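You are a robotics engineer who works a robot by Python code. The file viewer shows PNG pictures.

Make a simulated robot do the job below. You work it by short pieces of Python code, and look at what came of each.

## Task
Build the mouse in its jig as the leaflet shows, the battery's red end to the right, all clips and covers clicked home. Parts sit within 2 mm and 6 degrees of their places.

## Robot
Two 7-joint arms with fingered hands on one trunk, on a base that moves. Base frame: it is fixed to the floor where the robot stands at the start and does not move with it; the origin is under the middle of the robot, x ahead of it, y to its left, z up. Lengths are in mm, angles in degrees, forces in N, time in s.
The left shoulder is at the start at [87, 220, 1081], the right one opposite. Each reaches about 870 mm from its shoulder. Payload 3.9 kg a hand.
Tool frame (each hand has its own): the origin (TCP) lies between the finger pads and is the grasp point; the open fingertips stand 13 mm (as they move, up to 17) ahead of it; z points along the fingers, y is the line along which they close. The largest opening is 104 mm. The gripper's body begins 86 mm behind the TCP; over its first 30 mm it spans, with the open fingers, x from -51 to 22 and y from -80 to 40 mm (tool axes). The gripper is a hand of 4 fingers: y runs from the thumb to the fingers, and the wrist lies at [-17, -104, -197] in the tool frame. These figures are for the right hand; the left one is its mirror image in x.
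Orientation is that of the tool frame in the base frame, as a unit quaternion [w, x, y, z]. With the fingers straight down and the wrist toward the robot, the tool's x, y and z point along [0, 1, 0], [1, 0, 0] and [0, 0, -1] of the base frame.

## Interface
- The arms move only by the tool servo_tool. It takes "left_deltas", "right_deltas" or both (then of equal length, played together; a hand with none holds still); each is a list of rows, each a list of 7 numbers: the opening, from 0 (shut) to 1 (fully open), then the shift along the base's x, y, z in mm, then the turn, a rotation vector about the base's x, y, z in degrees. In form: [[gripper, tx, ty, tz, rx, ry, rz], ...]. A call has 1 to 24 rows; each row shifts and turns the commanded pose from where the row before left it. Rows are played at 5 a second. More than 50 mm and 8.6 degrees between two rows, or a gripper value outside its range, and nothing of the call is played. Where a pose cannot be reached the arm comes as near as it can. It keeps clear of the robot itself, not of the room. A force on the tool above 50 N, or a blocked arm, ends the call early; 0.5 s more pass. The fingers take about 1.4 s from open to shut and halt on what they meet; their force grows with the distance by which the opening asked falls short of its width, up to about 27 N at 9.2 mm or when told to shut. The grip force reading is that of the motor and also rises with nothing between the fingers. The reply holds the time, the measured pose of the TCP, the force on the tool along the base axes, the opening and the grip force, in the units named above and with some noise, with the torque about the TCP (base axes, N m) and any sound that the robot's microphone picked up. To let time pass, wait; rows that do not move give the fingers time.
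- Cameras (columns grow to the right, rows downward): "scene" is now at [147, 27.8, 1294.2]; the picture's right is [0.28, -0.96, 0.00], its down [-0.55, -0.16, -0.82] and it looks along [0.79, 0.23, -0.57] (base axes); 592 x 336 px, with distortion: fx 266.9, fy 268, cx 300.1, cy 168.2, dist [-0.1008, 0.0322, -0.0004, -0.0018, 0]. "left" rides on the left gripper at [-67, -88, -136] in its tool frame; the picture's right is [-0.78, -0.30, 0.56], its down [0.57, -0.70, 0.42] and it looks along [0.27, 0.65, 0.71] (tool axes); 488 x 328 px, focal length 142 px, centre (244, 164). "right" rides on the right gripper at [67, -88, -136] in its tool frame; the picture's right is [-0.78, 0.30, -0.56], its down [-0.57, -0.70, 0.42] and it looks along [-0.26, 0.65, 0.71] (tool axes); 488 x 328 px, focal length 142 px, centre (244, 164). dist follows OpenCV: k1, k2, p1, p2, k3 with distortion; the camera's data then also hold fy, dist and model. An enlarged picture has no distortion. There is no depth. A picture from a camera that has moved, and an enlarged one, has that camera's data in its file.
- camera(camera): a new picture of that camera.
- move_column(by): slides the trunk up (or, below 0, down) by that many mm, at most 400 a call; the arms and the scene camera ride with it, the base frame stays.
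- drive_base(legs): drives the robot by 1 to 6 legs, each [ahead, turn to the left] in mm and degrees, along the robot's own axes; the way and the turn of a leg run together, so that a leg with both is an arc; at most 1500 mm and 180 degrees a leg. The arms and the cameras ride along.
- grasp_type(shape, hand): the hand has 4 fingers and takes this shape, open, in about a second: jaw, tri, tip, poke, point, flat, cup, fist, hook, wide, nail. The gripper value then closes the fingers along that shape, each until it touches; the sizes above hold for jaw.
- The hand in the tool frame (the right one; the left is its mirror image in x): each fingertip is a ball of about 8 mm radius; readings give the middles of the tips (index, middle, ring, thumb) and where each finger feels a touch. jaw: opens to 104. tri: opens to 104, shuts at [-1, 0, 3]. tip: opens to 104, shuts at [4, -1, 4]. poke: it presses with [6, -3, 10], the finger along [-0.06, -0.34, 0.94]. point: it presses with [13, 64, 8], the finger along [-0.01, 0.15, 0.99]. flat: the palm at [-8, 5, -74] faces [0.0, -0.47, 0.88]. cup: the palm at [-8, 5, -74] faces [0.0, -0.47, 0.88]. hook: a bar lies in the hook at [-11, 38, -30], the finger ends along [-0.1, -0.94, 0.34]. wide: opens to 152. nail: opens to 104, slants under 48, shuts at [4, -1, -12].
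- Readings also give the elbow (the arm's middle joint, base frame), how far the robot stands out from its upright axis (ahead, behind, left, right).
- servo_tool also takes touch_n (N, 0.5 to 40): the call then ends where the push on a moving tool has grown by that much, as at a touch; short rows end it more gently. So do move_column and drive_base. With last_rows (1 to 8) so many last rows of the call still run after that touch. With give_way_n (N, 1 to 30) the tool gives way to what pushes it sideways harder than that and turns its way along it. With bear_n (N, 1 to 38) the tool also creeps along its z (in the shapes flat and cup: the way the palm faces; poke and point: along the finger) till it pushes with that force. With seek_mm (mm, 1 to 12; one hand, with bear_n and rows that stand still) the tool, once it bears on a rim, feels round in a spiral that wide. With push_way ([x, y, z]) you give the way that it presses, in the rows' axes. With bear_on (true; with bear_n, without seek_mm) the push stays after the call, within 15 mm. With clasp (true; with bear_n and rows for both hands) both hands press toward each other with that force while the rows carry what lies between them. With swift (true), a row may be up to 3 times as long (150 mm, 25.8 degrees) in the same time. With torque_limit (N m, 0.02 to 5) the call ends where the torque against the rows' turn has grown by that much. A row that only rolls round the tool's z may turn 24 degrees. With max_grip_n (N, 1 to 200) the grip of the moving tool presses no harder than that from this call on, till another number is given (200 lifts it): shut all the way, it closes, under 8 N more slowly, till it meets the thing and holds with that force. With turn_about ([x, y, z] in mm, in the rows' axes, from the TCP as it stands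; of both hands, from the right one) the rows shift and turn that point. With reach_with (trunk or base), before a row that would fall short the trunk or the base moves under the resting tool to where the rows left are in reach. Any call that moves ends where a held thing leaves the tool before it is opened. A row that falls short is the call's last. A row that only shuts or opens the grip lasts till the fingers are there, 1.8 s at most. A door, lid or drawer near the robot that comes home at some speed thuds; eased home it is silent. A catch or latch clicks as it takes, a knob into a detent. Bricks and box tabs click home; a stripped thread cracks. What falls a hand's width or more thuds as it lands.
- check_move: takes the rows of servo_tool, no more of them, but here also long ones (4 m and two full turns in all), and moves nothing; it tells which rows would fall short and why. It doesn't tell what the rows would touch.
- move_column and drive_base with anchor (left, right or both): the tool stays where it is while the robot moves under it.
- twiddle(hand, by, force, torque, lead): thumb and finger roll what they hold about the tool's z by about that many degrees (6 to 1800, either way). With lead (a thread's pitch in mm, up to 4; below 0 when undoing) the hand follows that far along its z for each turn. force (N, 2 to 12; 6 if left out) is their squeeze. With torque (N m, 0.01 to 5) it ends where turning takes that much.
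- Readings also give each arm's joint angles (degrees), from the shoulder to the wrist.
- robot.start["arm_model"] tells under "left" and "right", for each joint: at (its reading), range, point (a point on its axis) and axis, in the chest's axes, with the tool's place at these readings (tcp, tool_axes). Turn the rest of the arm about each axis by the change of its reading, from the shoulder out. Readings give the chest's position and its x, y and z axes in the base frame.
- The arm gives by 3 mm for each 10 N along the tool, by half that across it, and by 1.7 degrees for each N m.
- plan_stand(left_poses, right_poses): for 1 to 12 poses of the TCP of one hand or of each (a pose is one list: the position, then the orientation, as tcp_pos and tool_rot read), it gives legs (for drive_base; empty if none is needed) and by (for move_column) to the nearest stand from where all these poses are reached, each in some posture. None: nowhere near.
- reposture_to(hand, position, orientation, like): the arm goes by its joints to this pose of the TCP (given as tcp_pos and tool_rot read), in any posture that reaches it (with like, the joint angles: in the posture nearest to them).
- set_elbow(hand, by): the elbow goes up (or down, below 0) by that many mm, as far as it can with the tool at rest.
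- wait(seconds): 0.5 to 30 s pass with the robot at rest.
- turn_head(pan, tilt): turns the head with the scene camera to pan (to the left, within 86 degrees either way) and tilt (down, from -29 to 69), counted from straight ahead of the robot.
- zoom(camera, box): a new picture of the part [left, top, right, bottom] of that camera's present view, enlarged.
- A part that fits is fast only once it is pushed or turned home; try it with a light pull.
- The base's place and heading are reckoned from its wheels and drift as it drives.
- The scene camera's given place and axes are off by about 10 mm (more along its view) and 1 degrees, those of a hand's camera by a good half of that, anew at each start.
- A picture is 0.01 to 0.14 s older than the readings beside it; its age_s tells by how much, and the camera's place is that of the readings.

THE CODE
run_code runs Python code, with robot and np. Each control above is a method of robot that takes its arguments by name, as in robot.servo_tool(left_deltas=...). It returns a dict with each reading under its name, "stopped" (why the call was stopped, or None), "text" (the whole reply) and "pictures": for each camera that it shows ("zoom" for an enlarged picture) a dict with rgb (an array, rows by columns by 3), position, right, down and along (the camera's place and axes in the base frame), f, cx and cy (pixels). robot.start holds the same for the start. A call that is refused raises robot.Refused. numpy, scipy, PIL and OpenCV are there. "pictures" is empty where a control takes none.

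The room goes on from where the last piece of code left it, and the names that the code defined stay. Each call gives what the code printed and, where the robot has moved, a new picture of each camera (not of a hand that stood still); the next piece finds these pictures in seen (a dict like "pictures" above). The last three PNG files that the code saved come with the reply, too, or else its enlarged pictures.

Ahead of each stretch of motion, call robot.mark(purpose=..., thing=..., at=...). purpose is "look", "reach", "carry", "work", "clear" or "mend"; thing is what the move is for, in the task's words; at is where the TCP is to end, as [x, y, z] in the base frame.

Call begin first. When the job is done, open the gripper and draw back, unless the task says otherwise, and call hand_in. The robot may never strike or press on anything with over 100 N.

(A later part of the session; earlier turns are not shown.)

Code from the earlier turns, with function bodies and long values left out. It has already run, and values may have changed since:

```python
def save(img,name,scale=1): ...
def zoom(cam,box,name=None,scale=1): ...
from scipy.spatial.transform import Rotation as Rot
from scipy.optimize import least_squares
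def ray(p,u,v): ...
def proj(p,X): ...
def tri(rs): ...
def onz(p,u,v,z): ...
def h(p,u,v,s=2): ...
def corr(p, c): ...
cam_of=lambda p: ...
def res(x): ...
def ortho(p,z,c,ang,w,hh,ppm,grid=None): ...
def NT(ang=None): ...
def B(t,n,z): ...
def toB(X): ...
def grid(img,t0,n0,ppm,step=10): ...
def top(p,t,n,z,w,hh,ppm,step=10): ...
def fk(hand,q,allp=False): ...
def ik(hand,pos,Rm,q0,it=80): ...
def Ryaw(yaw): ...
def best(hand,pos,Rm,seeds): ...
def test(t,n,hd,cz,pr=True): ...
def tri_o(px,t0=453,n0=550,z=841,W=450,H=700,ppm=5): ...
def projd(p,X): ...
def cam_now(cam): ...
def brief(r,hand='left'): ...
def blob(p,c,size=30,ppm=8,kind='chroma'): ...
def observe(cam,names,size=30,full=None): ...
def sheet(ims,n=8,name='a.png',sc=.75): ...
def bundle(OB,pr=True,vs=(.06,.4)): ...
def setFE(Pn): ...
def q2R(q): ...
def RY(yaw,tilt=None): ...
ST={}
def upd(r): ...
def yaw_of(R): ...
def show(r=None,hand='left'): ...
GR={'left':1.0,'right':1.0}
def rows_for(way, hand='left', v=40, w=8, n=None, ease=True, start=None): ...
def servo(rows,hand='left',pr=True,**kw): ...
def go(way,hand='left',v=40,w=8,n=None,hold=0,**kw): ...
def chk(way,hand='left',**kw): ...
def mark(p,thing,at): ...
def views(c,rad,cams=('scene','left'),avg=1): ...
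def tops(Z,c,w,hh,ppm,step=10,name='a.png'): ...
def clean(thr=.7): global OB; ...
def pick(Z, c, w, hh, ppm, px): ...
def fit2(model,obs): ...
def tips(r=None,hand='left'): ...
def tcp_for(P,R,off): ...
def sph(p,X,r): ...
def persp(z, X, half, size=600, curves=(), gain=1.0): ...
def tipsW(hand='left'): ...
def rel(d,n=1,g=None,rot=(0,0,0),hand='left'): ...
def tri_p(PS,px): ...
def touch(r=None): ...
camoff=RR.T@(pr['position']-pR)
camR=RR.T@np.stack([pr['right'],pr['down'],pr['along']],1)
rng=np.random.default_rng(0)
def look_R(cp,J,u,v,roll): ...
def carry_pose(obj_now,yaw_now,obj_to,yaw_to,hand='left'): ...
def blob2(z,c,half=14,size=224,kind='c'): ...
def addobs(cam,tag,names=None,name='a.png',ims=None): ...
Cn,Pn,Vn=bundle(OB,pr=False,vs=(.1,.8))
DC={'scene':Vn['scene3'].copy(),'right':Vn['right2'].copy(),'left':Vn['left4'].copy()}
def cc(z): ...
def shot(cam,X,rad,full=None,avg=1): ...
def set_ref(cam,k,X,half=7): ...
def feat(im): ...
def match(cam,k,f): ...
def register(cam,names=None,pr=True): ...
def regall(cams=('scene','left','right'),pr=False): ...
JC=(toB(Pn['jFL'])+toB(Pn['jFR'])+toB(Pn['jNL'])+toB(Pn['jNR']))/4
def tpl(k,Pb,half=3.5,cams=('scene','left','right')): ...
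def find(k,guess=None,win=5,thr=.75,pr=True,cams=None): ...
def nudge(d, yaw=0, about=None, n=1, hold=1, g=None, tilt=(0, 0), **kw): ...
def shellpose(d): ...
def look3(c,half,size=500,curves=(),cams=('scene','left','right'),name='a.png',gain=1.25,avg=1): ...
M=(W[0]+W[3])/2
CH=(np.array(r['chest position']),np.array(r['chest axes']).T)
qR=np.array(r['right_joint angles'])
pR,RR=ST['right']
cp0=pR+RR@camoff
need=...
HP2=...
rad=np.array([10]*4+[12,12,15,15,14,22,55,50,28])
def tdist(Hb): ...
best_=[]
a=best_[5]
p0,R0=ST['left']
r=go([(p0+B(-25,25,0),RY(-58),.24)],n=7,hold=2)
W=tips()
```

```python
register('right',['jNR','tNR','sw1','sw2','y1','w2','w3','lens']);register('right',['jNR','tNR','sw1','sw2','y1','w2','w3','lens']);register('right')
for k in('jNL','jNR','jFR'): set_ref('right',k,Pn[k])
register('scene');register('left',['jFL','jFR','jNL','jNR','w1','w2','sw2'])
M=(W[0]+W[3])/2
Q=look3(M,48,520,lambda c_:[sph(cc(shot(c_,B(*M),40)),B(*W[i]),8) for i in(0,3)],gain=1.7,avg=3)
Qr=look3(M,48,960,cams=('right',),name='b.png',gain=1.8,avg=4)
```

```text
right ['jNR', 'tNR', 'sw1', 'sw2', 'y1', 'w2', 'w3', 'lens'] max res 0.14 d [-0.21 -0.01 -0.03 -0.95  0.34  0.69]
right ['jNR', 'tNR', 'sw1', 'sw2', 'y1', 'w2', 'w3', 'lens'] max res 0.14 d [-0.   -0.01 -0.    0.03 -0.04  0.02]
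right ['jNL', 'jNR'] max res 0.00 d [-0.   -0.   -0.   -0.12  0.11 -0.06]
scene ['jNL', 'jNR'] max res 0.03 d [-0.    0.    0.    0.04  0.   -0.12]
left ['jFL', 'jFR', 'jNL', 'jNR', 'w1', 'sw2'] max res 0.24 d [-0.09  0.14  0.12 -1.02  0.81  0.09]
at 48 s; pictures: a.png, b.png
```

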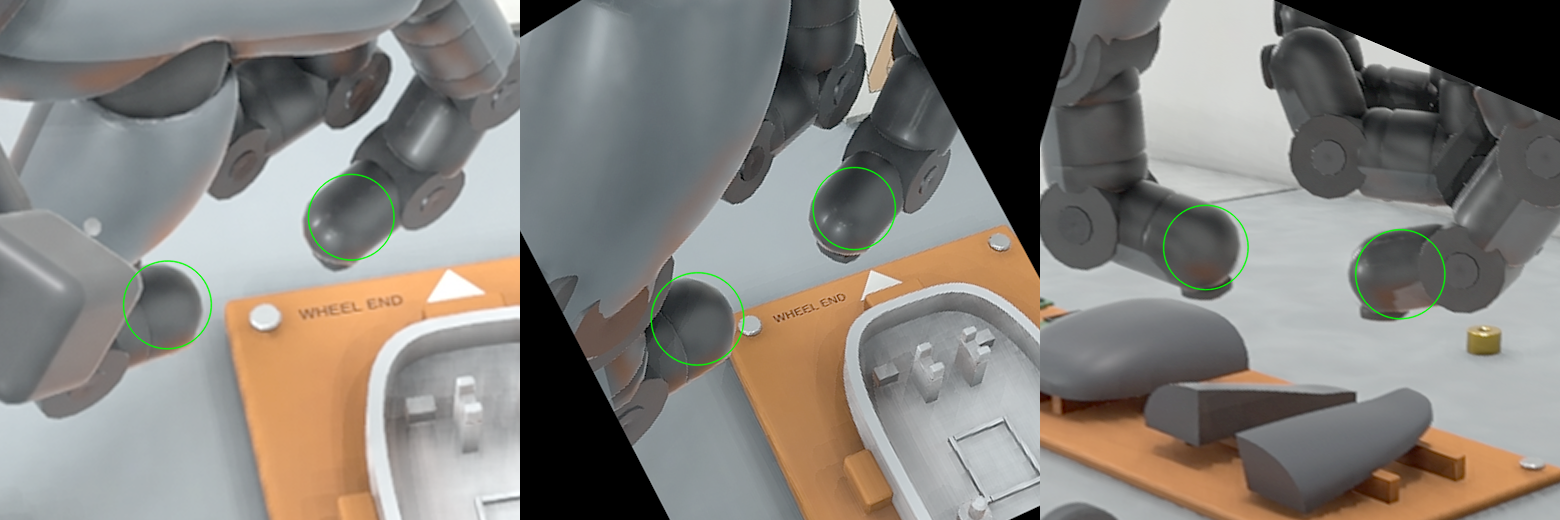

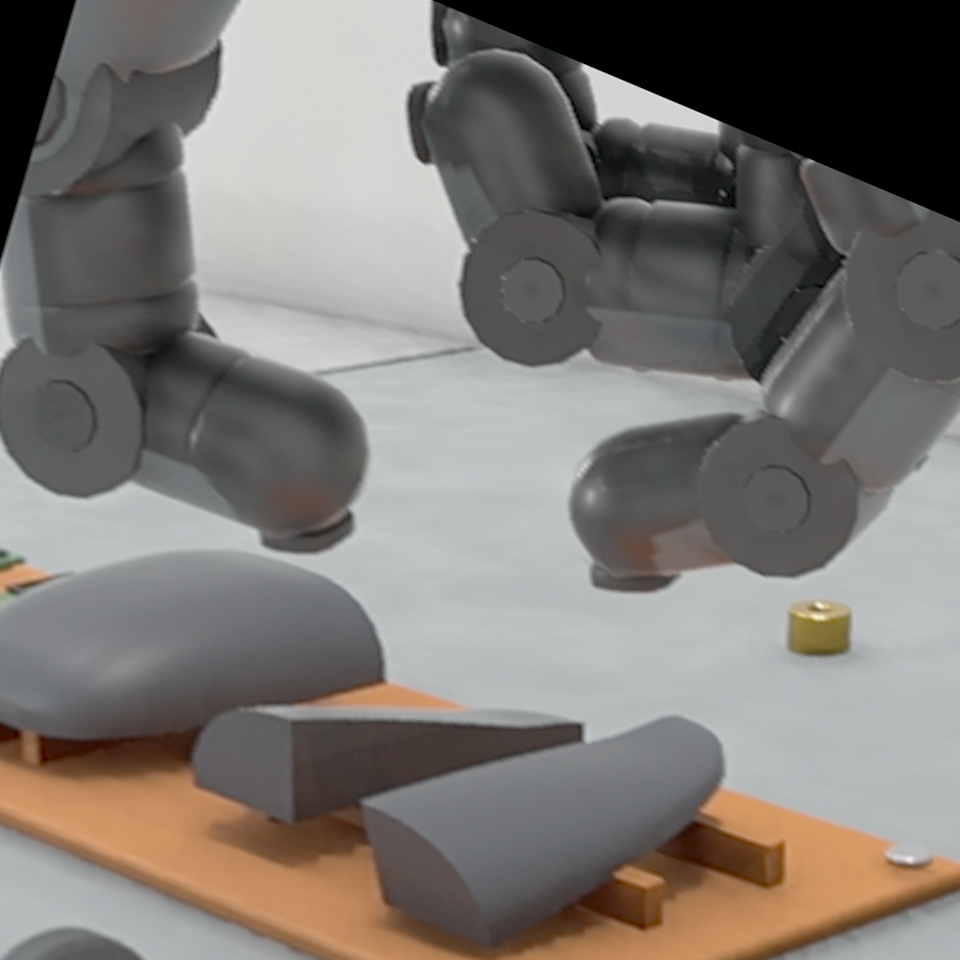

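```python
def pk(Q,px,off=True):
    n=Q[0]['rgb'].shape[1];rs=[ray(q,p[0]-(i*n if off else 0),p[1]) for i,(q,p) in enumerate(zip(Q,px)) if p is not None]
    X,e=tri(rs);return toB(X).round(2),round(max(e),2)
def intool(Pb): return (ST['left'][1].T@(B(*Pb)-ST['left'][0])).round(1)
for k,px in {'thbIP':[(85,385),None,(1078,225)],'idxDIP':[(433,203),(930,178),(1463,271)],'idxPIP':[(508,96),None,(1548,160)],'idx':[(340,222),(846,213),(1388,272)],'thb':[(162,305),(692,318),(1198,245)],'inail':[(333,266),(836,256),(1368,313)],'midDIP':[(243,163),(750,166),(1329,158)]}.items():
    P,e=pk(Q,px);print(k,P,e,intool(P))
Z=views((JC[0],JC[1],855),66,('scene','left','right'),avg=2);tops(Z,(JC[0],JC[1],853.5),66,130,7.5,name='a.png')
Zl=views((186,890,843),16,('scene','right'),avg=3);tops(Zl,(186,890,844.1),36,36,14,5,name='b.png');
```

```text
thbIP [249.88 542.55 936.29] 0.34 [ -6.5 -45.5 -18. ]
idxDIP [320.36 573.   934.49] 0.79 [-18.1  30.4 -16.2]
idxPIP [334.33 578.37 955.08] 0.18 [-21.   45.  -36.8]
idx [302.51 573.4  931.53] 0.15 [ -8.3  15.4 -13.2]
thb [266.3  559.29 933.07] 0.46 [ -1.  -22.7 -14.8]
inail [300.1  570.27 923.49] 0.8 [-9.7 11.7 -5.2]
midDIP [284.24 575.76 949.55] 0.71 [  3.4   1.2 -31.2]
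at 48 s; pictures: a.png, b.png
```

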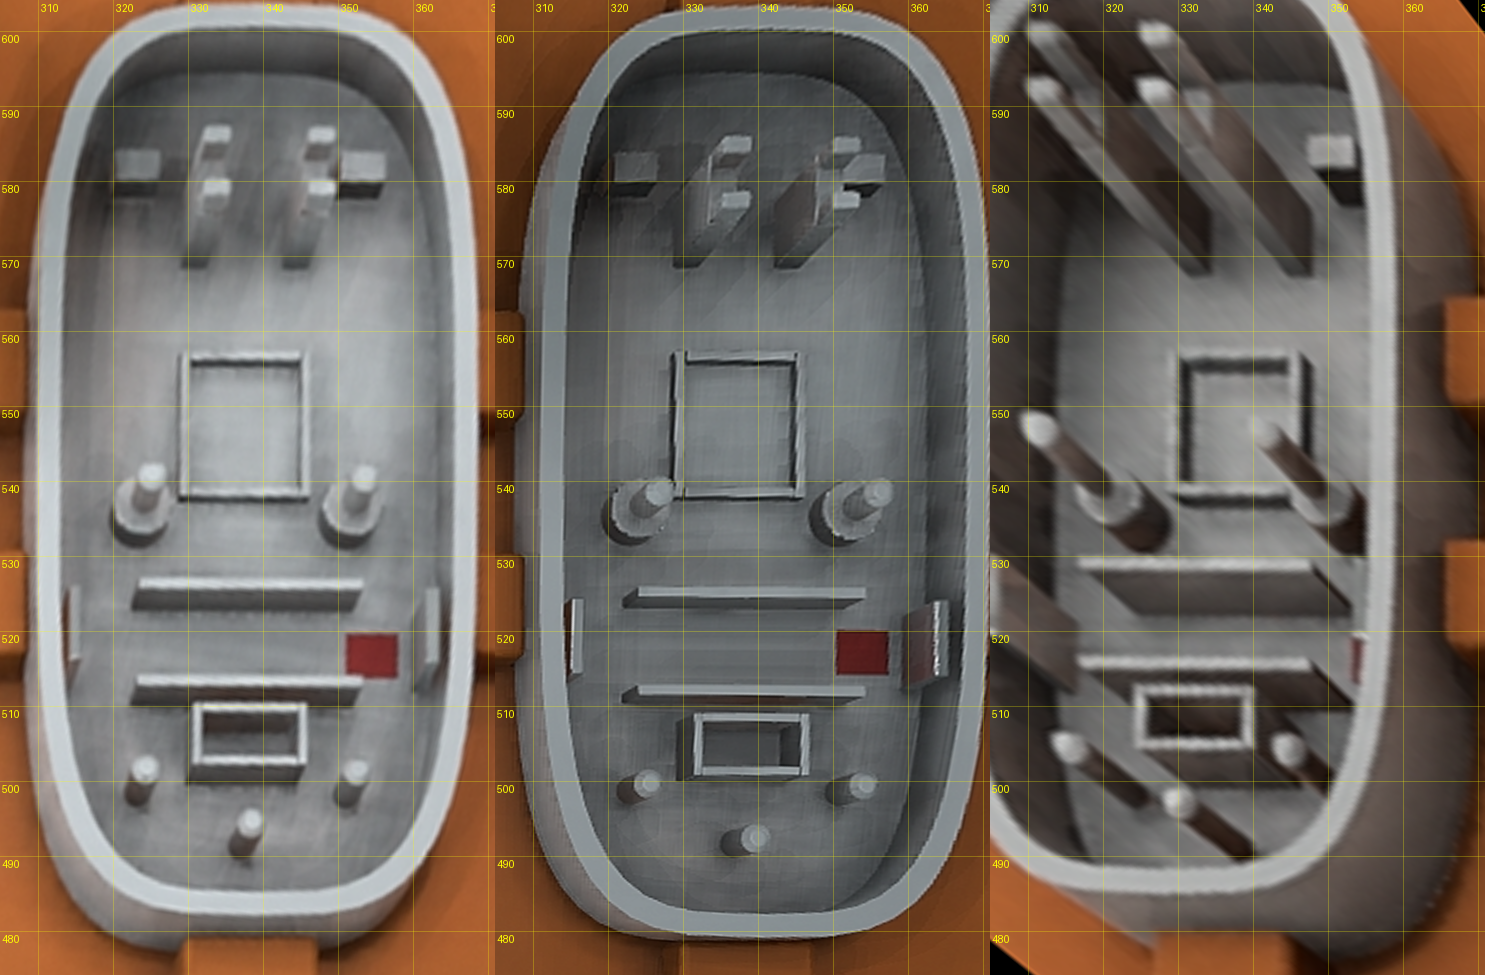

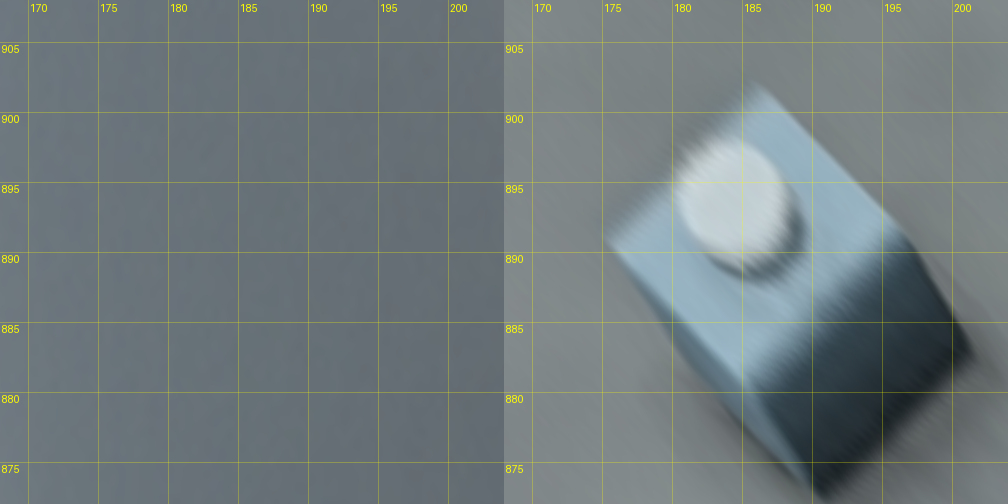

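```python
c=(JC[0],JC[1],853.5)
S={k:pick(Z,c,66,130,7.5,v) for k,v in {'wL':[(145,768),(647,781),(1069,745)],'wM':[(250,821),(755,836),(1179,801)],'wR':[(356,771),(863,784),(1288,746)],'pL':[(152,474),(659,491),(1038,427)],'pR':[(364,476),(878,492),(1265,431)],
'fLr':[(217,187),(735,200),(1044,90)],'fLf':[(217,134),(735,144),(1044,35)],'fRr':[(322,187),(846,201),(1156,90)],'fRf':[(322,134),(846,145),(1156,35)],'pkFL':[(184,356),(678,356),(1174,356)],'pkNR':[(305,493),(799,492),(1297,491)],
'dFL':[(196,706),(698,717),(1138,689)],'dNR':[(303,761),(805,771),(1249,744)],'r1L':[(140,583),(639,592),(1080,564)],'r2R':[(362,681),(865,691),(1308,664)],'supR':[(364,166),(864,168),(1331,150)],'red':[(372,655),(862,652),None]}.items()}
for k,v in S.items(): print(k,v)
o,th,e=fit2([(-14,-40),(0,-47),(14,-40),(-14,-3),(14,-3)],[S[k][0] for k in('wL','wM','wR','pL','pR')]);print(o,th,e);SH=(o,th);S0=S
R=RY(-31.7);P=tcp_for((186.0,890.7,841+12+9),R,(-4.7,-3.6,-13.7))
mark('reach','the lens',P-[0,0,12])
way=[(B(225,760,905),RY(-40),.25),(P+B(0,-12,22),R,.25),(P,R,.25)];chk(way,v=35)
```

```text
wL (array([323.03, 499.2 , 859.05]), 0.18)
wM (array([336.98, 492.14, 858.98]), 0.09)
wR (array([351.02, 498.92, 858.98]), 0.3)
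pL (array([323.34, 535.92, 862.2 ]), 0.21)
pR (array([351.36, 535.89, 861.85]), 0.15)
fLr (array([330.83, 570.39, 867.05]), 0.2)
fLf (array([330.79, 577.25, 867.05]), 0.12)
fRr (array([344.5 , 570.24, 867.18]), 0.19)
fRf (array([344.46, 577.1 , 867.17]), 0.1)
pkFL (array([329.35, 556.83, 853.44]), 0.06)
pkNR (array([345.6 , 538.79, 853.27]), 0.19)
dFL (array([330.11, 507.86, 857.77]), 0.06)
dNR (array([344.27, 500.83, 857.53]), 0.14)
r1L (array([322.56, 524.15, 857.7 ]), 0.15)
r2R (array([352.02, 511.24, 857.65]), 0.07)
supR (array([352.87, 580.65, 855.75]), 0.09)
red (array([354.87, 517.83, 851.67]), 0.09)
[337.35163432 539.01320515] -0.44293593275902354 [[-0.01  0.08]
 [-0.01  0.13]
 [-0.02  0.01]
 [ 0.01 -0.2 ]
 [ 0.03 -0.02]]
12 every row is in reach
left fingertips at the last pose, as now bent (base frame): [[827.0, 421.0, 861.0], [804.0, 438.0, 895.0], [798.0, 456.0, 903.0], [787.0, 424.0, 862.0]]
at 48 s; pictures: scene
```

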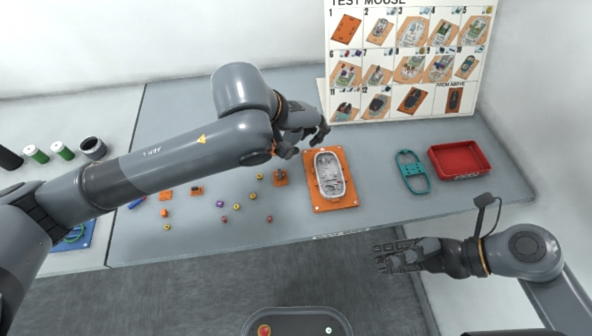

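```python
r=go(way,v=35,hold=1);W=tips()
register('right',['jNR','lens','w2','y1']);register('right');register('left',['lens'])
Q=look3((186,890.7,850),32,520,lambda c_:[sph(cc(shot(c_,B(186,890,850),40)),B(*W[i]),7.5) for i in(0,3)],gain=1.5,avg=2)
Zl=views((186,890,843),16,('left',),avg=2);tops(Zl,(186,890,844.1),36,36,14,5,name='b.png');
```

```text
t50.9 tcp [185.92 896.92 849.2 ] yaw -31.69 tilt [-0.08 -0.24] F [-0.6 -0.4  0.1] w 24.9 g 0.1 cz 1183.9 stop: None ["left joints allow a turn about the tool's z of: [10.0, -60.0]"]
tool idx [ -9.6  19.8 -12. ] thb [ -1.1 -22.7 -12.5] | idx [204.5 908.8 861.1] thb [174.9 877.1 861.8] mid [189.73 892.93 861.46] pinch yaw -43.0
right ['jNR', 'lens', 'w2', 'y1'] max res 0.16 d [ 0.02  0.01  0.01  0.08 -0.17 -0.01]
right ['jNL', 'jNR', 'jFR'] max res 0.03 d [-0.01 -0.02 -0.   -0.13  0.05  0.08]
left ['lens'] max res 0.01 d [ 0.03  0.02 -0.    1.29 -3.19  0.31]
at 51 s; pictures: scene, left, a.png, b.png
```

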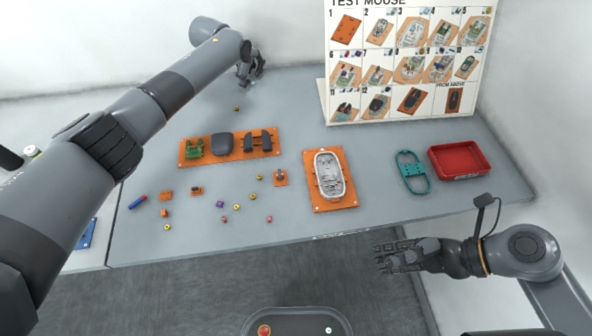

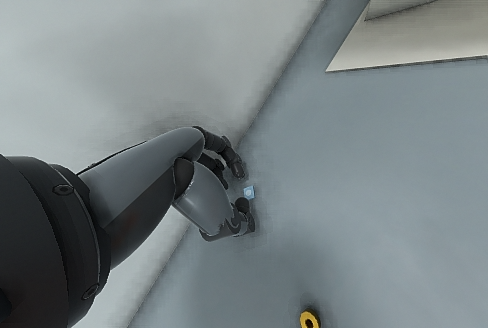

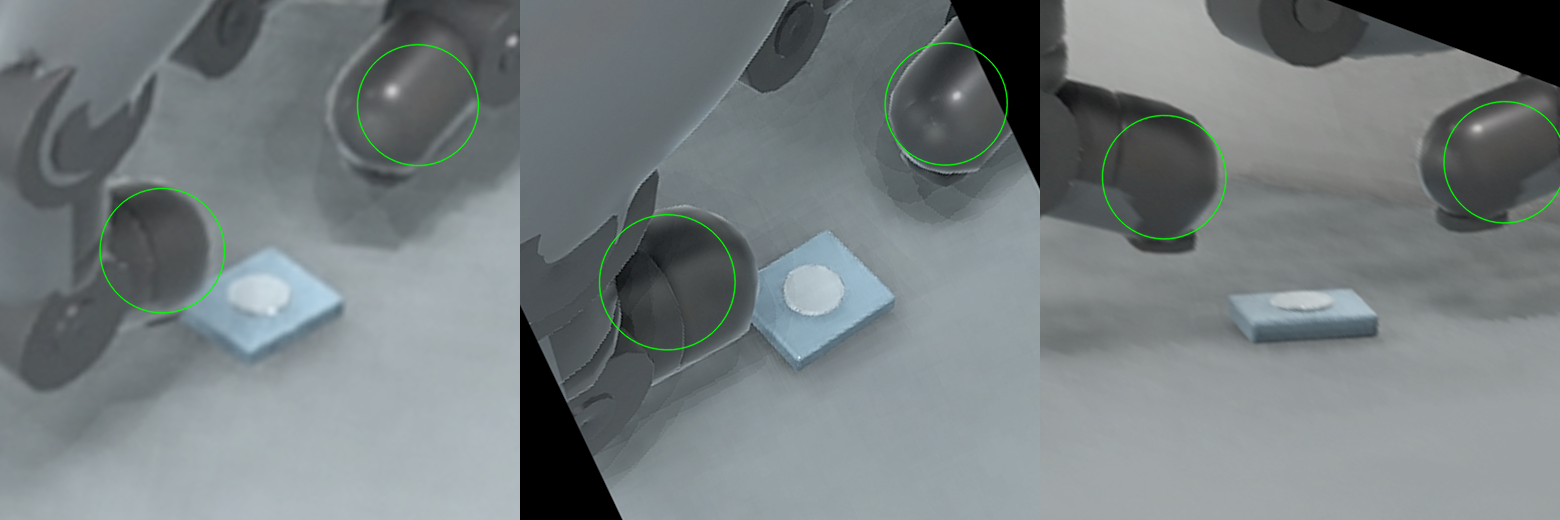

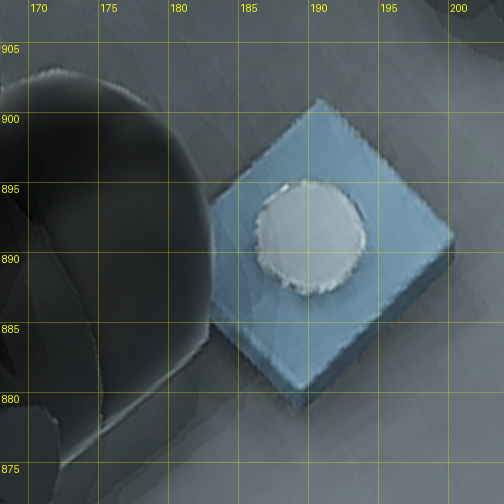

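```python
DC['left']=np.zeros(6);register('scene',pr=True)
Q=look3((188,891,852),32,520,gain=1.8,avg=4)
Zl=views((186,890,843),16,('scene','left'),avg=3);tops(Zl,(186,890,844.1),36,36,14,5,name='b.png');
```

```text
scene ['jNL', 'jNR'] max res 0.04 d [ 0.   -0.   -0.01 -0.02 -0.04 -0.04]
at 51 s; pictures: a.png, b.png
```

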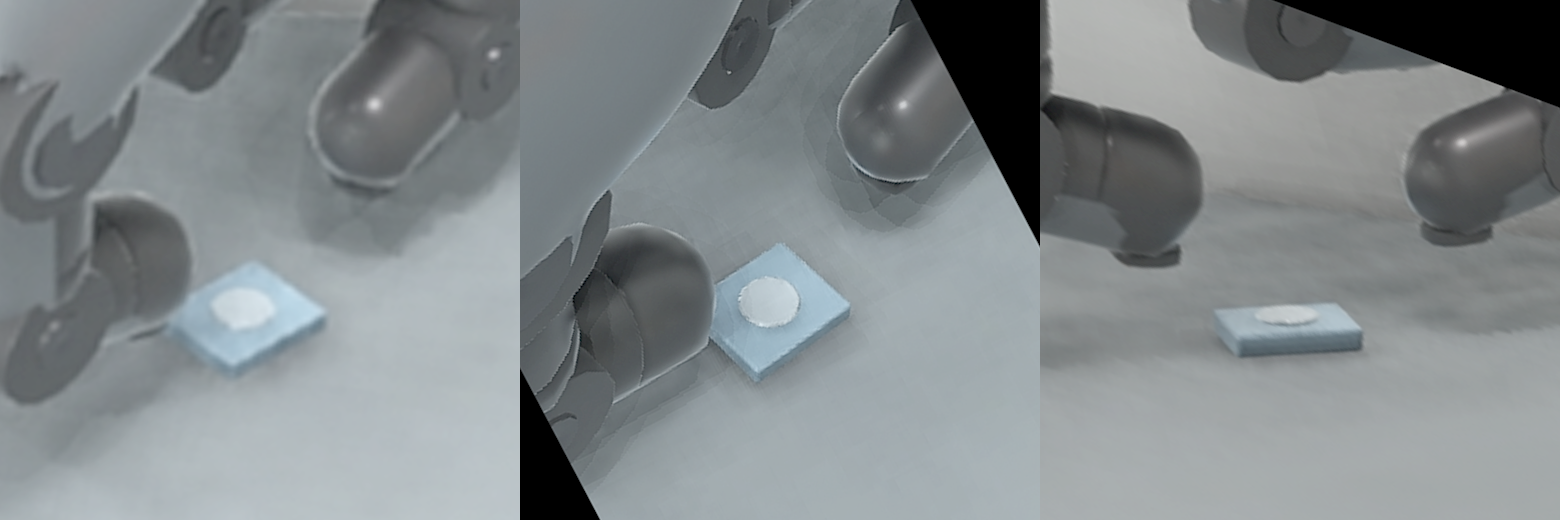

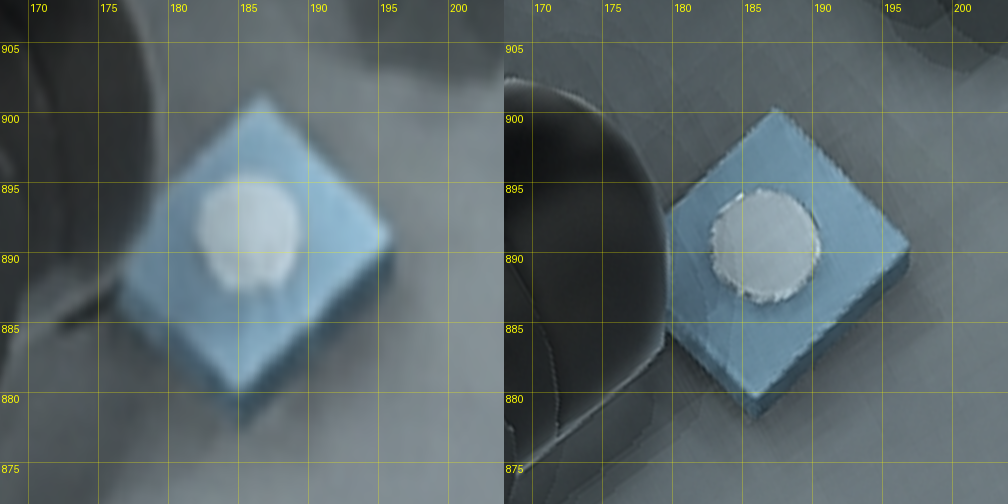

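```python
G={}
for k,px in {'idx':[(366,129),(895,123),(1461,176)],'thb':[(131,256),(647,293),(1143,188)],'dome':[(243,308),(769,301),(1286,314)]}.items():
    P,e=pk(Q,px);P2,e2=pk(Q,[px[0],None,px[2]]);G[k]=P2;print(k,P,e,P2,e2,intool(P2))
m=(G['idx']+G['thb'])/2;d=G['idx']-G['thb'];print(m,np.degrees(np.arctan2(-d[0],d[1])),np.linalg.norm(d))
save(np.zeros((8,8,3),np.uint8),'a.png')
```

```text
idx [201.02 907.03 860.8 ] 0.75 [200.59 907.89 860.5 ] 0.55 [ -6.7  17.  -11.4]
thb [173.55 877.82 861.96] 0.54 [173.06 878.69 861.68] 0.01 [  1.3 -22.3 -12.4]
dome [186.39 889.98 845.1 ] 0.44 [186.03 890.61 844.85] 0.2 [-3.4 -5.3  4.4]
[186.825 893.29  861.09 ] -43.31383171224379 40.14888915026163
at 51 s; pictures: a.png
```

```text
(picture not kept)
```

```python
r=servo(rel((-0.8,-2.5,-6),2,rot=(0,0,-.5))+rel((0,0,-8),6),touch_n=3);tips();touch()
Q=look3((186,890.7,848),28,520,gain=1.8,avg=2)
```

```text
t52.8 tcp [184.81 895.11 835.6 ] yaw -32.18 tilt [ 0.02 -0.11] F [0.2 0.7 2.1] w 25.9 g 0.1 cz 1183.9 stop: None ["left joints allow a turn about the tool's z of: [10.0, -60.0]"]
tool idx [ -8.5  18.8 -11.8] thb [ -0.9 -21.6 -14.6] | idx [202.  906.5 847.4] thb [174.1 876.4 850.2] mid [188.04 891.45 848.81] pinch yaw -42.8
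['left_touch: [[-11.0, 16.4, -3.7], -, -, -]']
at 53 s; pictures: scene, left, a.png
```

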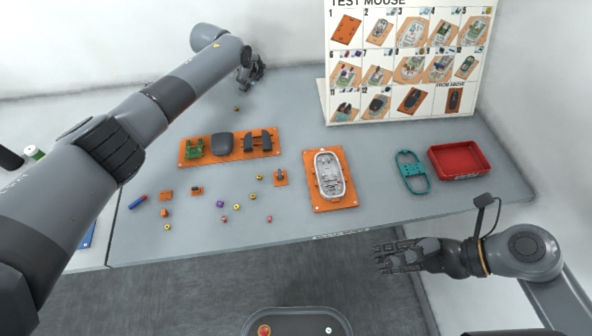

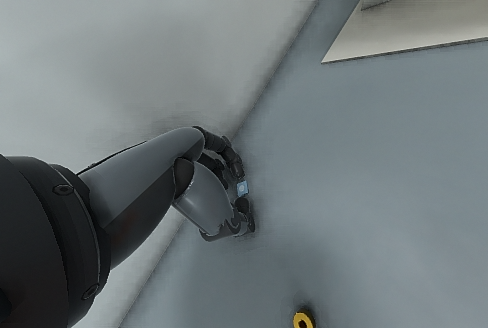

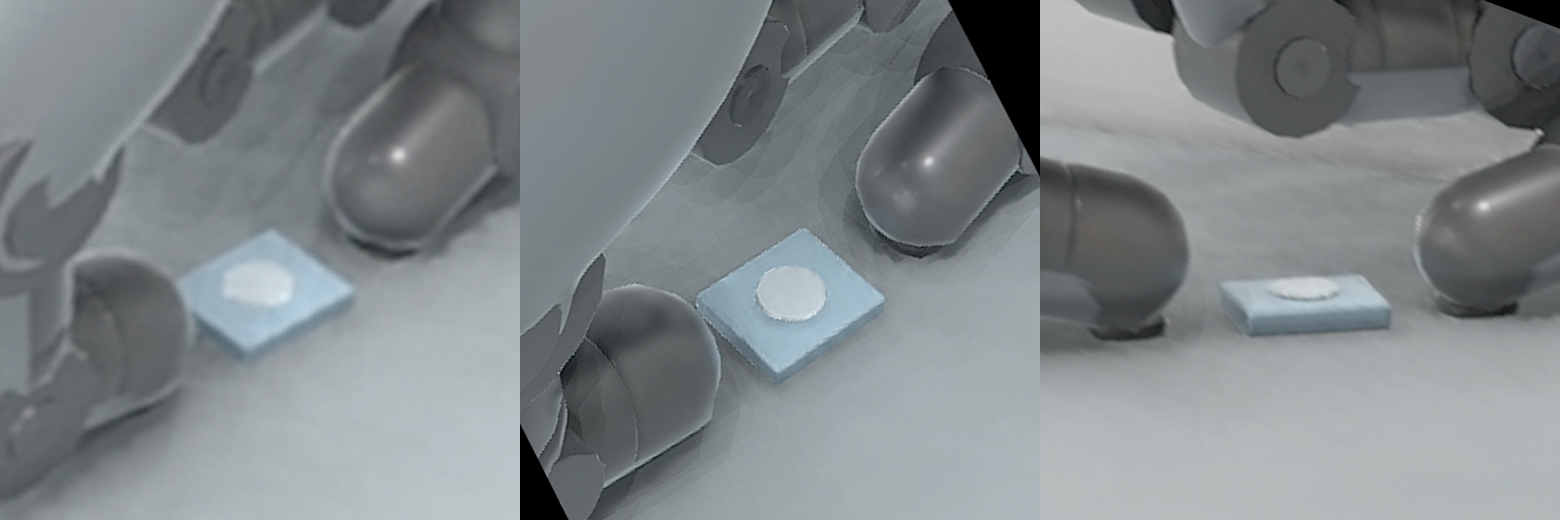

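```python
r=servo(rel((0,0,0),2)+rel((0,0,0),4,g=0.0),max_grip_n=5,bear_n=3);tips();touch()
Q=look3((186,890.7,848),28,520,gain=1.8,avg=2)
```

```text
t54.5 tcp [184.91 894.91 835.3 ] yaw -32.18 tilt [ 0.02 -0.11] F [0.7 0.5 2.3] w 12.1 g 5.4 cz 1183.9 stop: None ["left joints allow a turn about the tool's z of: [10.0, -60.0]"]
tool idx [ -8.1  10.5 -11.7] thb [ -1.5 -15.9 -13.4] | idx [197.3 899.5 847. ] thb [177.7 880.7 848.7] mid [187.53 890.09 847.86] pinch yaw -46.2
['left_mean force: [-0.01, 0.3, 2.76]', 'left_touch: [[-4.1, 5.8, -5.8], -, -, [-4.0, -10.5, -5.1]]']
at 55 s; pictures: scene, left, a.png
```

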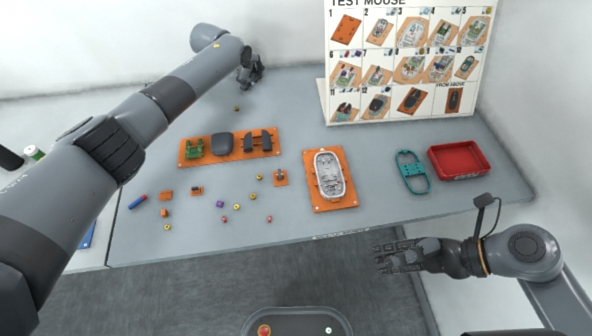

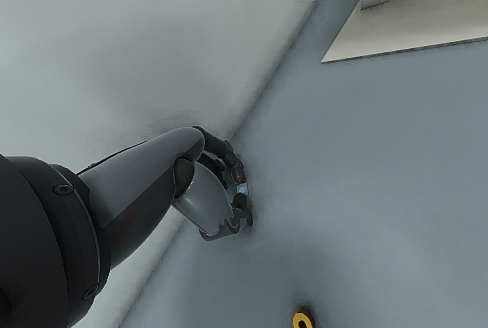

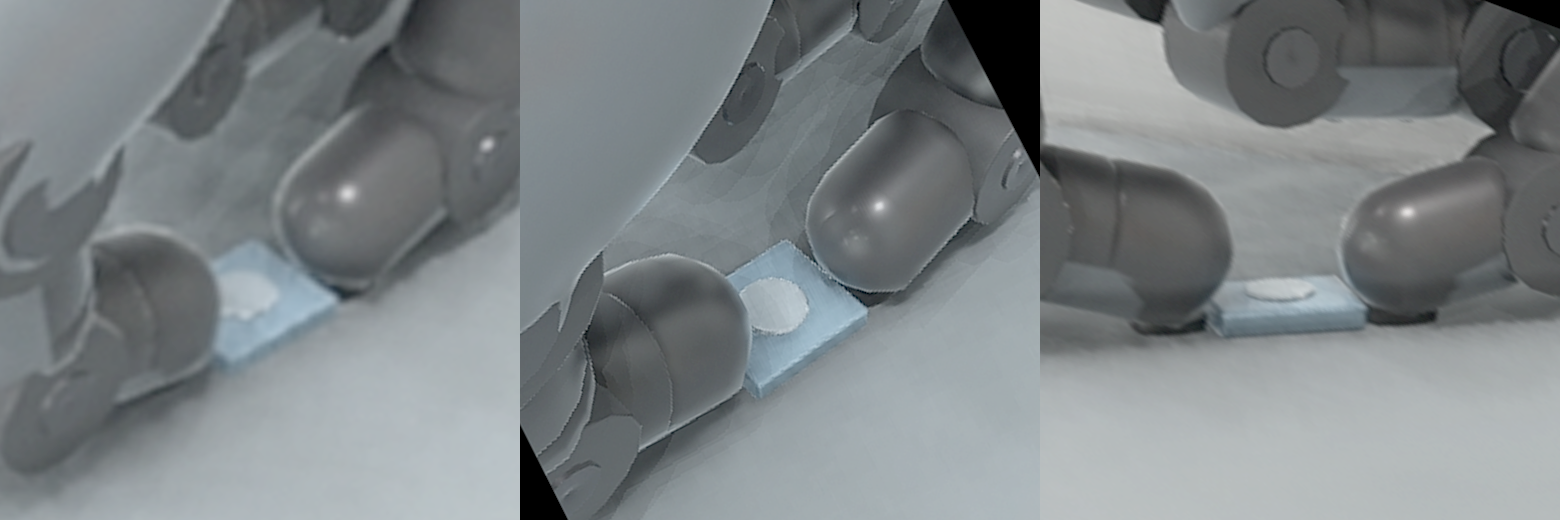

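```python
def hold(Pb,yaw,tilt=(0,0)):
    # remember the held thing's pose in the tool frame
    p,R=ST['left'];Ro=Rot.from_rotvec(np.radians(B(tilt[0],tilt[1],0))).as_matrix()@Rot.from_euler('z',yaw,degrees=True).as_matrix()
    ST['obj']=(R.T@(B(*Pb)-p),R.T@Ro)
def pose_for(Pb,yaw=0,tilt=(0,0)):
    o_,Rr=ST['obj'];Ro=Rot.from_rotvec(np.radians(B(tilt[0],tilt[1],0))).as_matrix()@Rot.from_euler('z',yaw,degrees=True).as_matrix()
    R=Ro@Rr.T;return B(*Pb)-R@o_,R
def obj_now():
    p,R=ST['left'];return toB(p+R@ST['obj'][0])
hold((184.3,888.7,841.1),-44.5)
PK=np.array([337.47,547.8,851.8])
p1,R1=pose_for(PK+[0,0,15],-0.4,(9,0));p0,R0=ST['left']
mark('carry','the lens',p1-[0,0,7])
r=servo(rel((0,0,24),3));touch()
p0,R0=ST['left'];pm,Rm=pose_for((250,730,900),-25,(3,0))
way=[(pm,Rm,0),(p1+B(-8,12,28),R1,0),(p1,R1,0)];chk(way,v=30)
```

```text
t55.5 tcp [185.47 892.76 858.8 ] yaw -32.18 tilt [ 0.04 -0.23] F [0.2 0.6 1.5] w 9.1 g 4.9 cz 1183.9 stop: None ["left joints allow a turn about the tool's z of: [20.0, -70.0]"]
['left_touch: [[-4.4, 4.5, -4.9], -, -, [-1.7, -11.1, -4.8]]']
16 every row is in reach
left fingertips at the last pose, as now bent (base frame): [[650.0, 98.0, 874.0], [622.0, 96.0, 914.0], [605.0, 105.0, 921.0], [629.0, 83.0, 871.0]]
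at 56 s; pictures: scene, left
```

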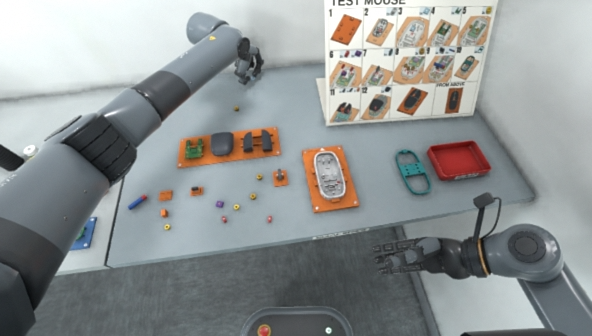

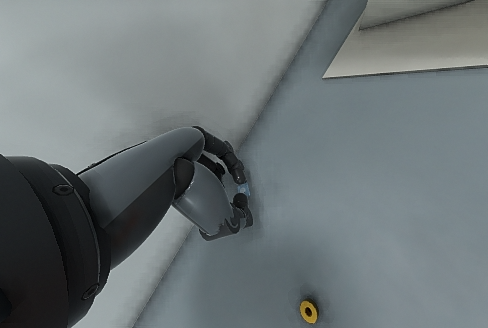

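```python
Q=look3(obj_now()+[0,0,4],22,500,gain=1.8,avg=2)
```

```text
at 56 s; pictures: a.png
```

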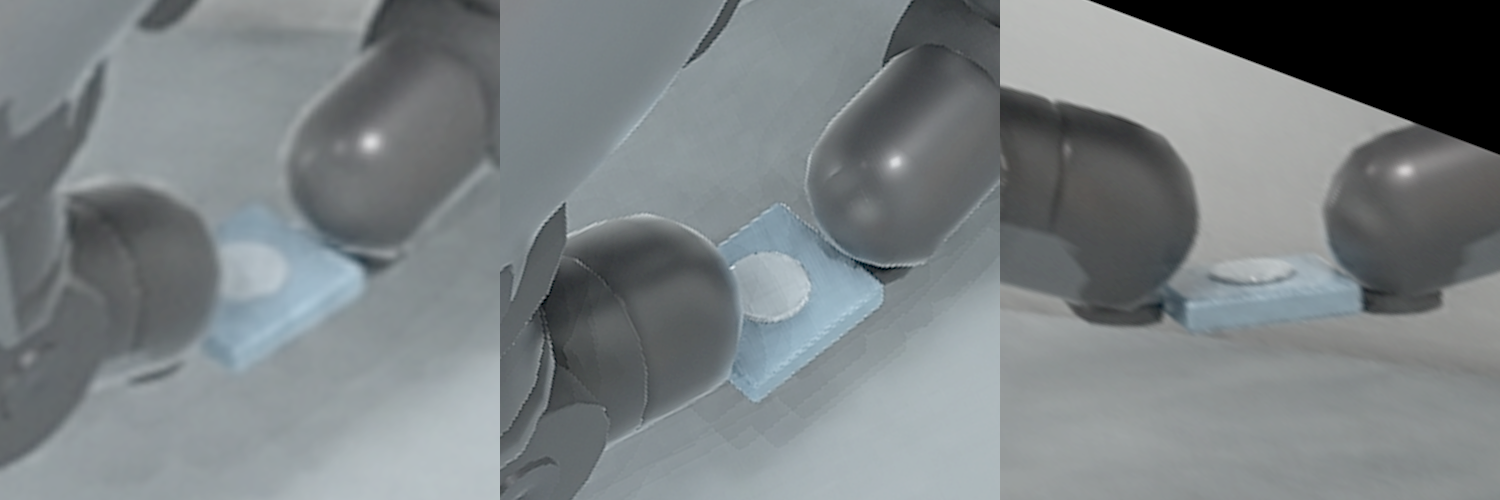

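```python
r=go(way,v=30,hold=1);touch();print(obj_now())
regall(pr=True)
def rect(c,w,l,yaw=0):
    a=np.radians(yaw);e1=np.array([np.cos(a),np.sin(a),0]);e2=np.array([-np.sin(a),np.cos(a),0])
    return np.array([B(*(np.array(c)+e1*i*w/2+e2*j*l/2)) for i,j in[(-1,-1),(1,-1),(1,1),(-1,1),(-1,-1)]])
Q=look3(PK+[0,0,12],26,520,[rect(PK+[0,0,1.55],17.2,19.1,-.4)],gain=1.6,avg=2)
```

```text
t59.3 tcp [332.63 555.74 860.  ] yaw 12.32 tilt [0.28 8.99] F [-0.3 -0.  -0.5] w 9.1 g 5.1 cz 1183.9 stop: None ["left joints allow a turn about the tool's z of: [290.0, -10.0]"]
['left_touch: [[-3.3, 5.6, -5.6], -, -, [-0.8, -11.2, -4.9]]']
[336.51767058 550.02097312 864.97096524]
scene no marks
left ['jFR', 'jNL', 'jNR'] max res 0.09 d [-0.01 -0.    0.05 -3.14 -0.49  2.19]
right ['jNL', 'jNR', 'jFR'] max res 0.02 d [-0.    0.01 -0.01  0.03  0.09 -0.03]
at 59 s; pictures: scene, left, a.png
```

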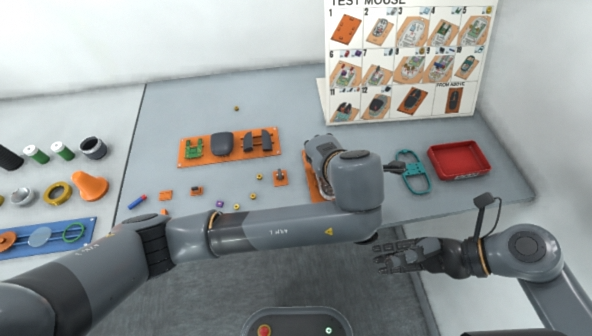

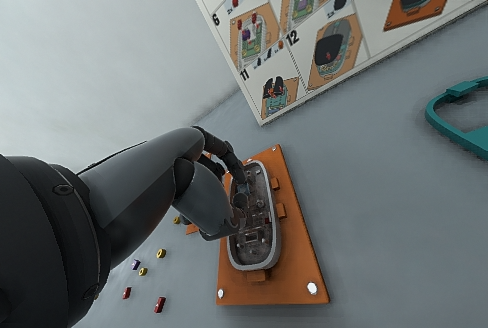

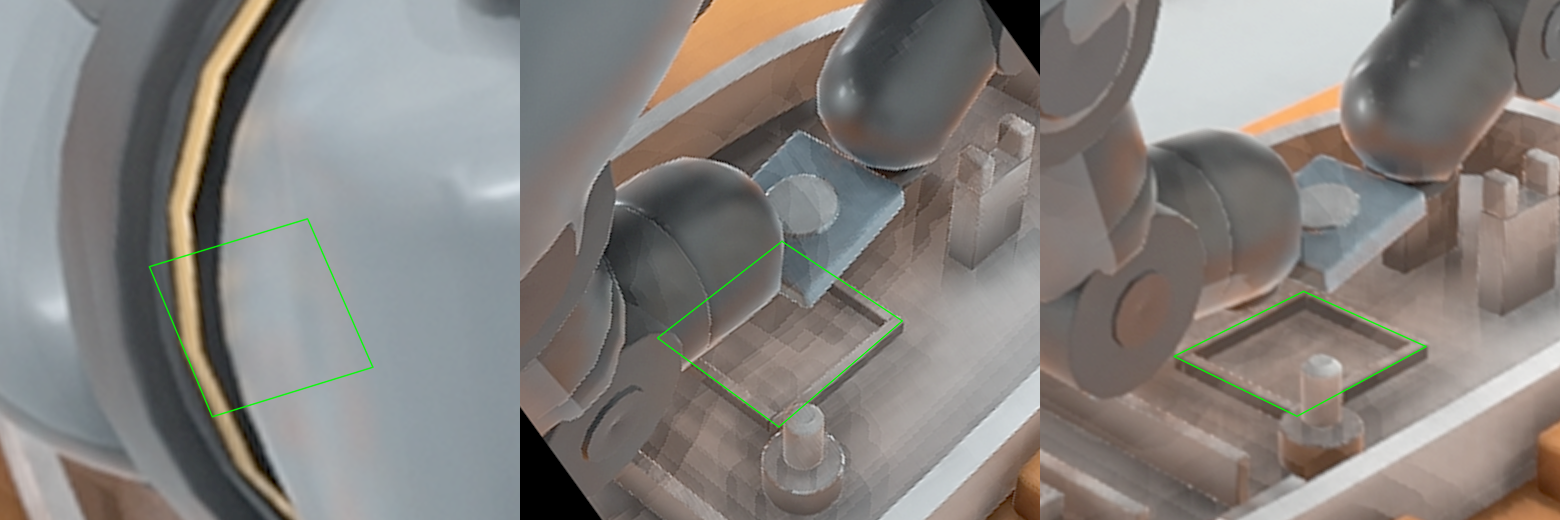

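```python
Q=look3(PK+[0,1,14],16,760,cams=('left','right'),gain=1.5,avg=4)
```

```text
at 59 s; pictures: a.png
```

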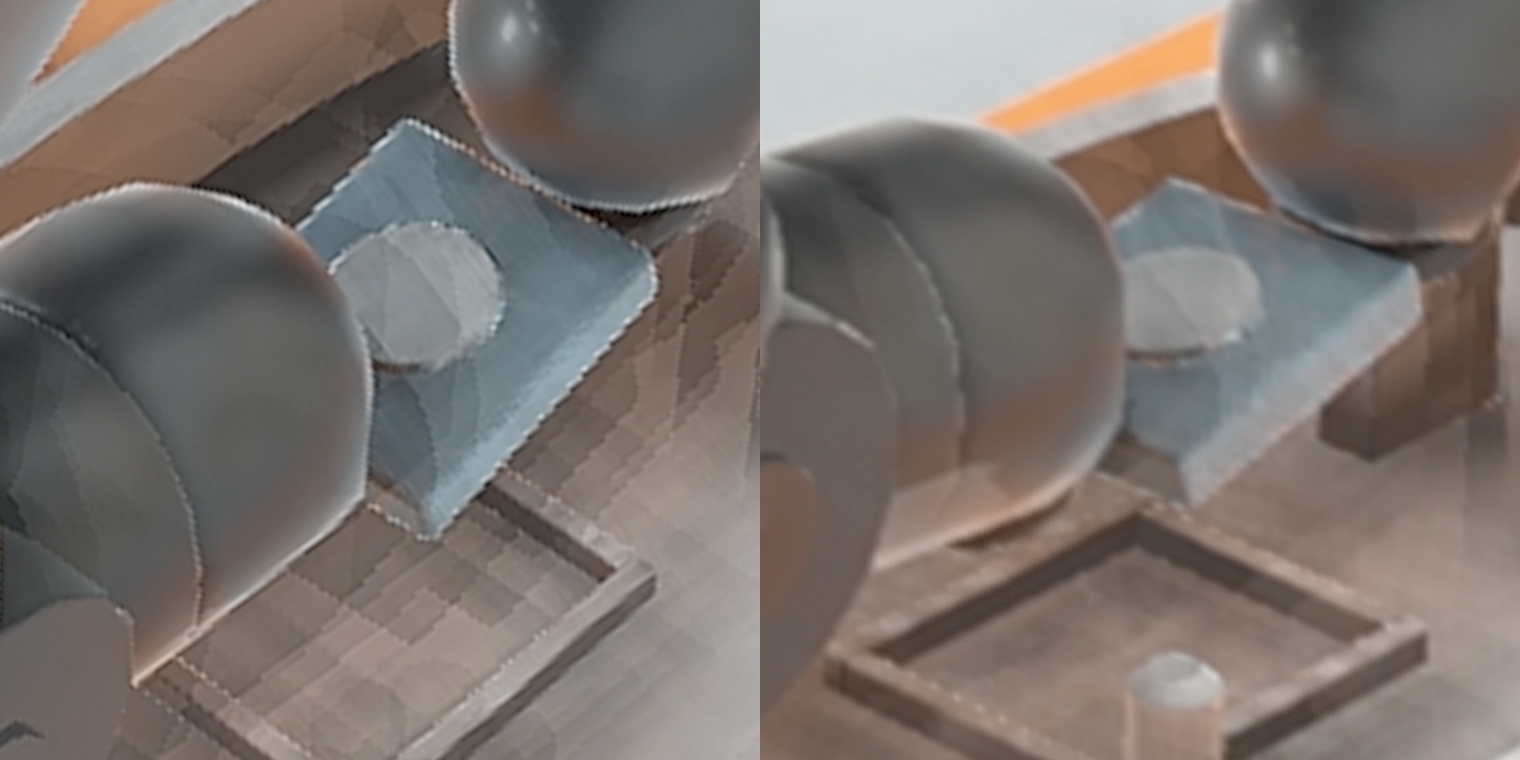

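```python
def Robj(yaw,tt,tn): return Rot.from_rotvec(np.radians([tt,tn,0])).as_matrix()@Rot.from_euler('z',yaw,degrees=True).as_matrix()
def BB(P):
    T,N=NT();P=np.asarray(P,float);return P[...,0:1]*T+P[...,1:2]*N+P[...,2:3]*np.array([0,0,1.])
def place(x,M): return BB(np.asarray(M,float)@Robj(*x[3:6]).T+x[:3])
def fitpose(Q,picks,x0,sg=(5,5,5,15,15,15),pr=True):
    n=Q[0]['rgb'].shape[1];x0=np.array(x0,float)
    def rs(x):
        e=[]
        for m,px in picks:
            X=place(x,m)
            for i,(q,p) in enumerate(zip(Q,px)):
                if p is not None: e+=list((proj(q,X)-[p[0]-i*n,p[1]])/q['f']*((X-q['position'])@q['along'])/.12)
        return np.r_[e,(x-x0)/np.array(sg)]
    s=least_squares(rs,x0,loss='soft_l1',f_scale=2)
    if pr: print('pose',s.x.round(2),'sd',np.sqrt(np.diag(np.linalg.inv(s.jac.T@s.jac))).round(2),'maxres %.2f'%(np.abs(s.fun[:-6]).max()*.12))
    return s.x
print(pk(Q,[(656,574),(1427,626)]),PK+[8.65,9.5,1.55])
x=fitpose(Q,[((-7,8,3),[(405,117),(1172,176)]),((7,8,3),[(655,255),(1414,266)]),((7,-8,3),[(424,500),(1183,460)]),((7,-8,0),[(430,542),(1190,507)]),((0,0,3.6),[(416,292),(1178,300)])],[337,548,865,0,10,0])
save(np.zeros((8,8,3),np.uint8),'a.png')
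```

```text
(array([347.17, 556.26, 854.55]), 0.07) [346.12 557.3  853.35]
pose [336.55 552.48 864.57   2.38   8.74  -0.41] sd [0.17 0.19 0.18 0.33 0.69 0.74] maxres 0.36
at 59 s; pictures: a.png
```

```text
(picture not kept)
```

```python
def box(x,w,l,hh,z0=0):
    c=[(-1,-1),(1,-1),(1,1),(-1,1),(-1,-1)]
    return [place(x,[(i*w/2,j*l/2,z0+zz) for i,j in c]) for zz in(0,hh)]+[place(x,[(i*w/2,j*l/2,z0),(i*w/2,j*l/2,z0+hh)]) for i,j in c[:4]]
nudge((2,-5.5,-2.5),-2.8,(335.5,553.5,863.4),n=2,hold=1);touch()
regall(('left','right'),pr=True)
Q=look3(PK+[0,0,8],17,760,cams=('left','right'),gain=1.5,avg=4)
```

```text
t60.0 tcp [335.66 549.99 858.9 ] yaw 9.49 tilt [0.7 9.1] F [-0.5 -0.4 -0.1] w 9.1 g 4.8 cz 1183.8 stop: None ["left joints allow a turn about the tool's z of: [290.0, -20.0]"]
   asked [ 2.11 -5.36 -2.5 ] read [ 3.03 -5.75 -1.1 ]
['left_touch: [[-3.2, 5.4, -4.9], -, -, [-1.1, -11.5, -4.5]]']
left ['jFR', 'jNL', 'jNR'] max res 0.13 d [ 0.06  0.04  0.05 -2.78 -0.67  2.55]
right ['jNL', 'jNR', 'jFR'] max res 0.01 d [ 0.    0.    0.   -0.08 -0.03 -0.02]
at 60 s; pictures: scene, left, a.png
```

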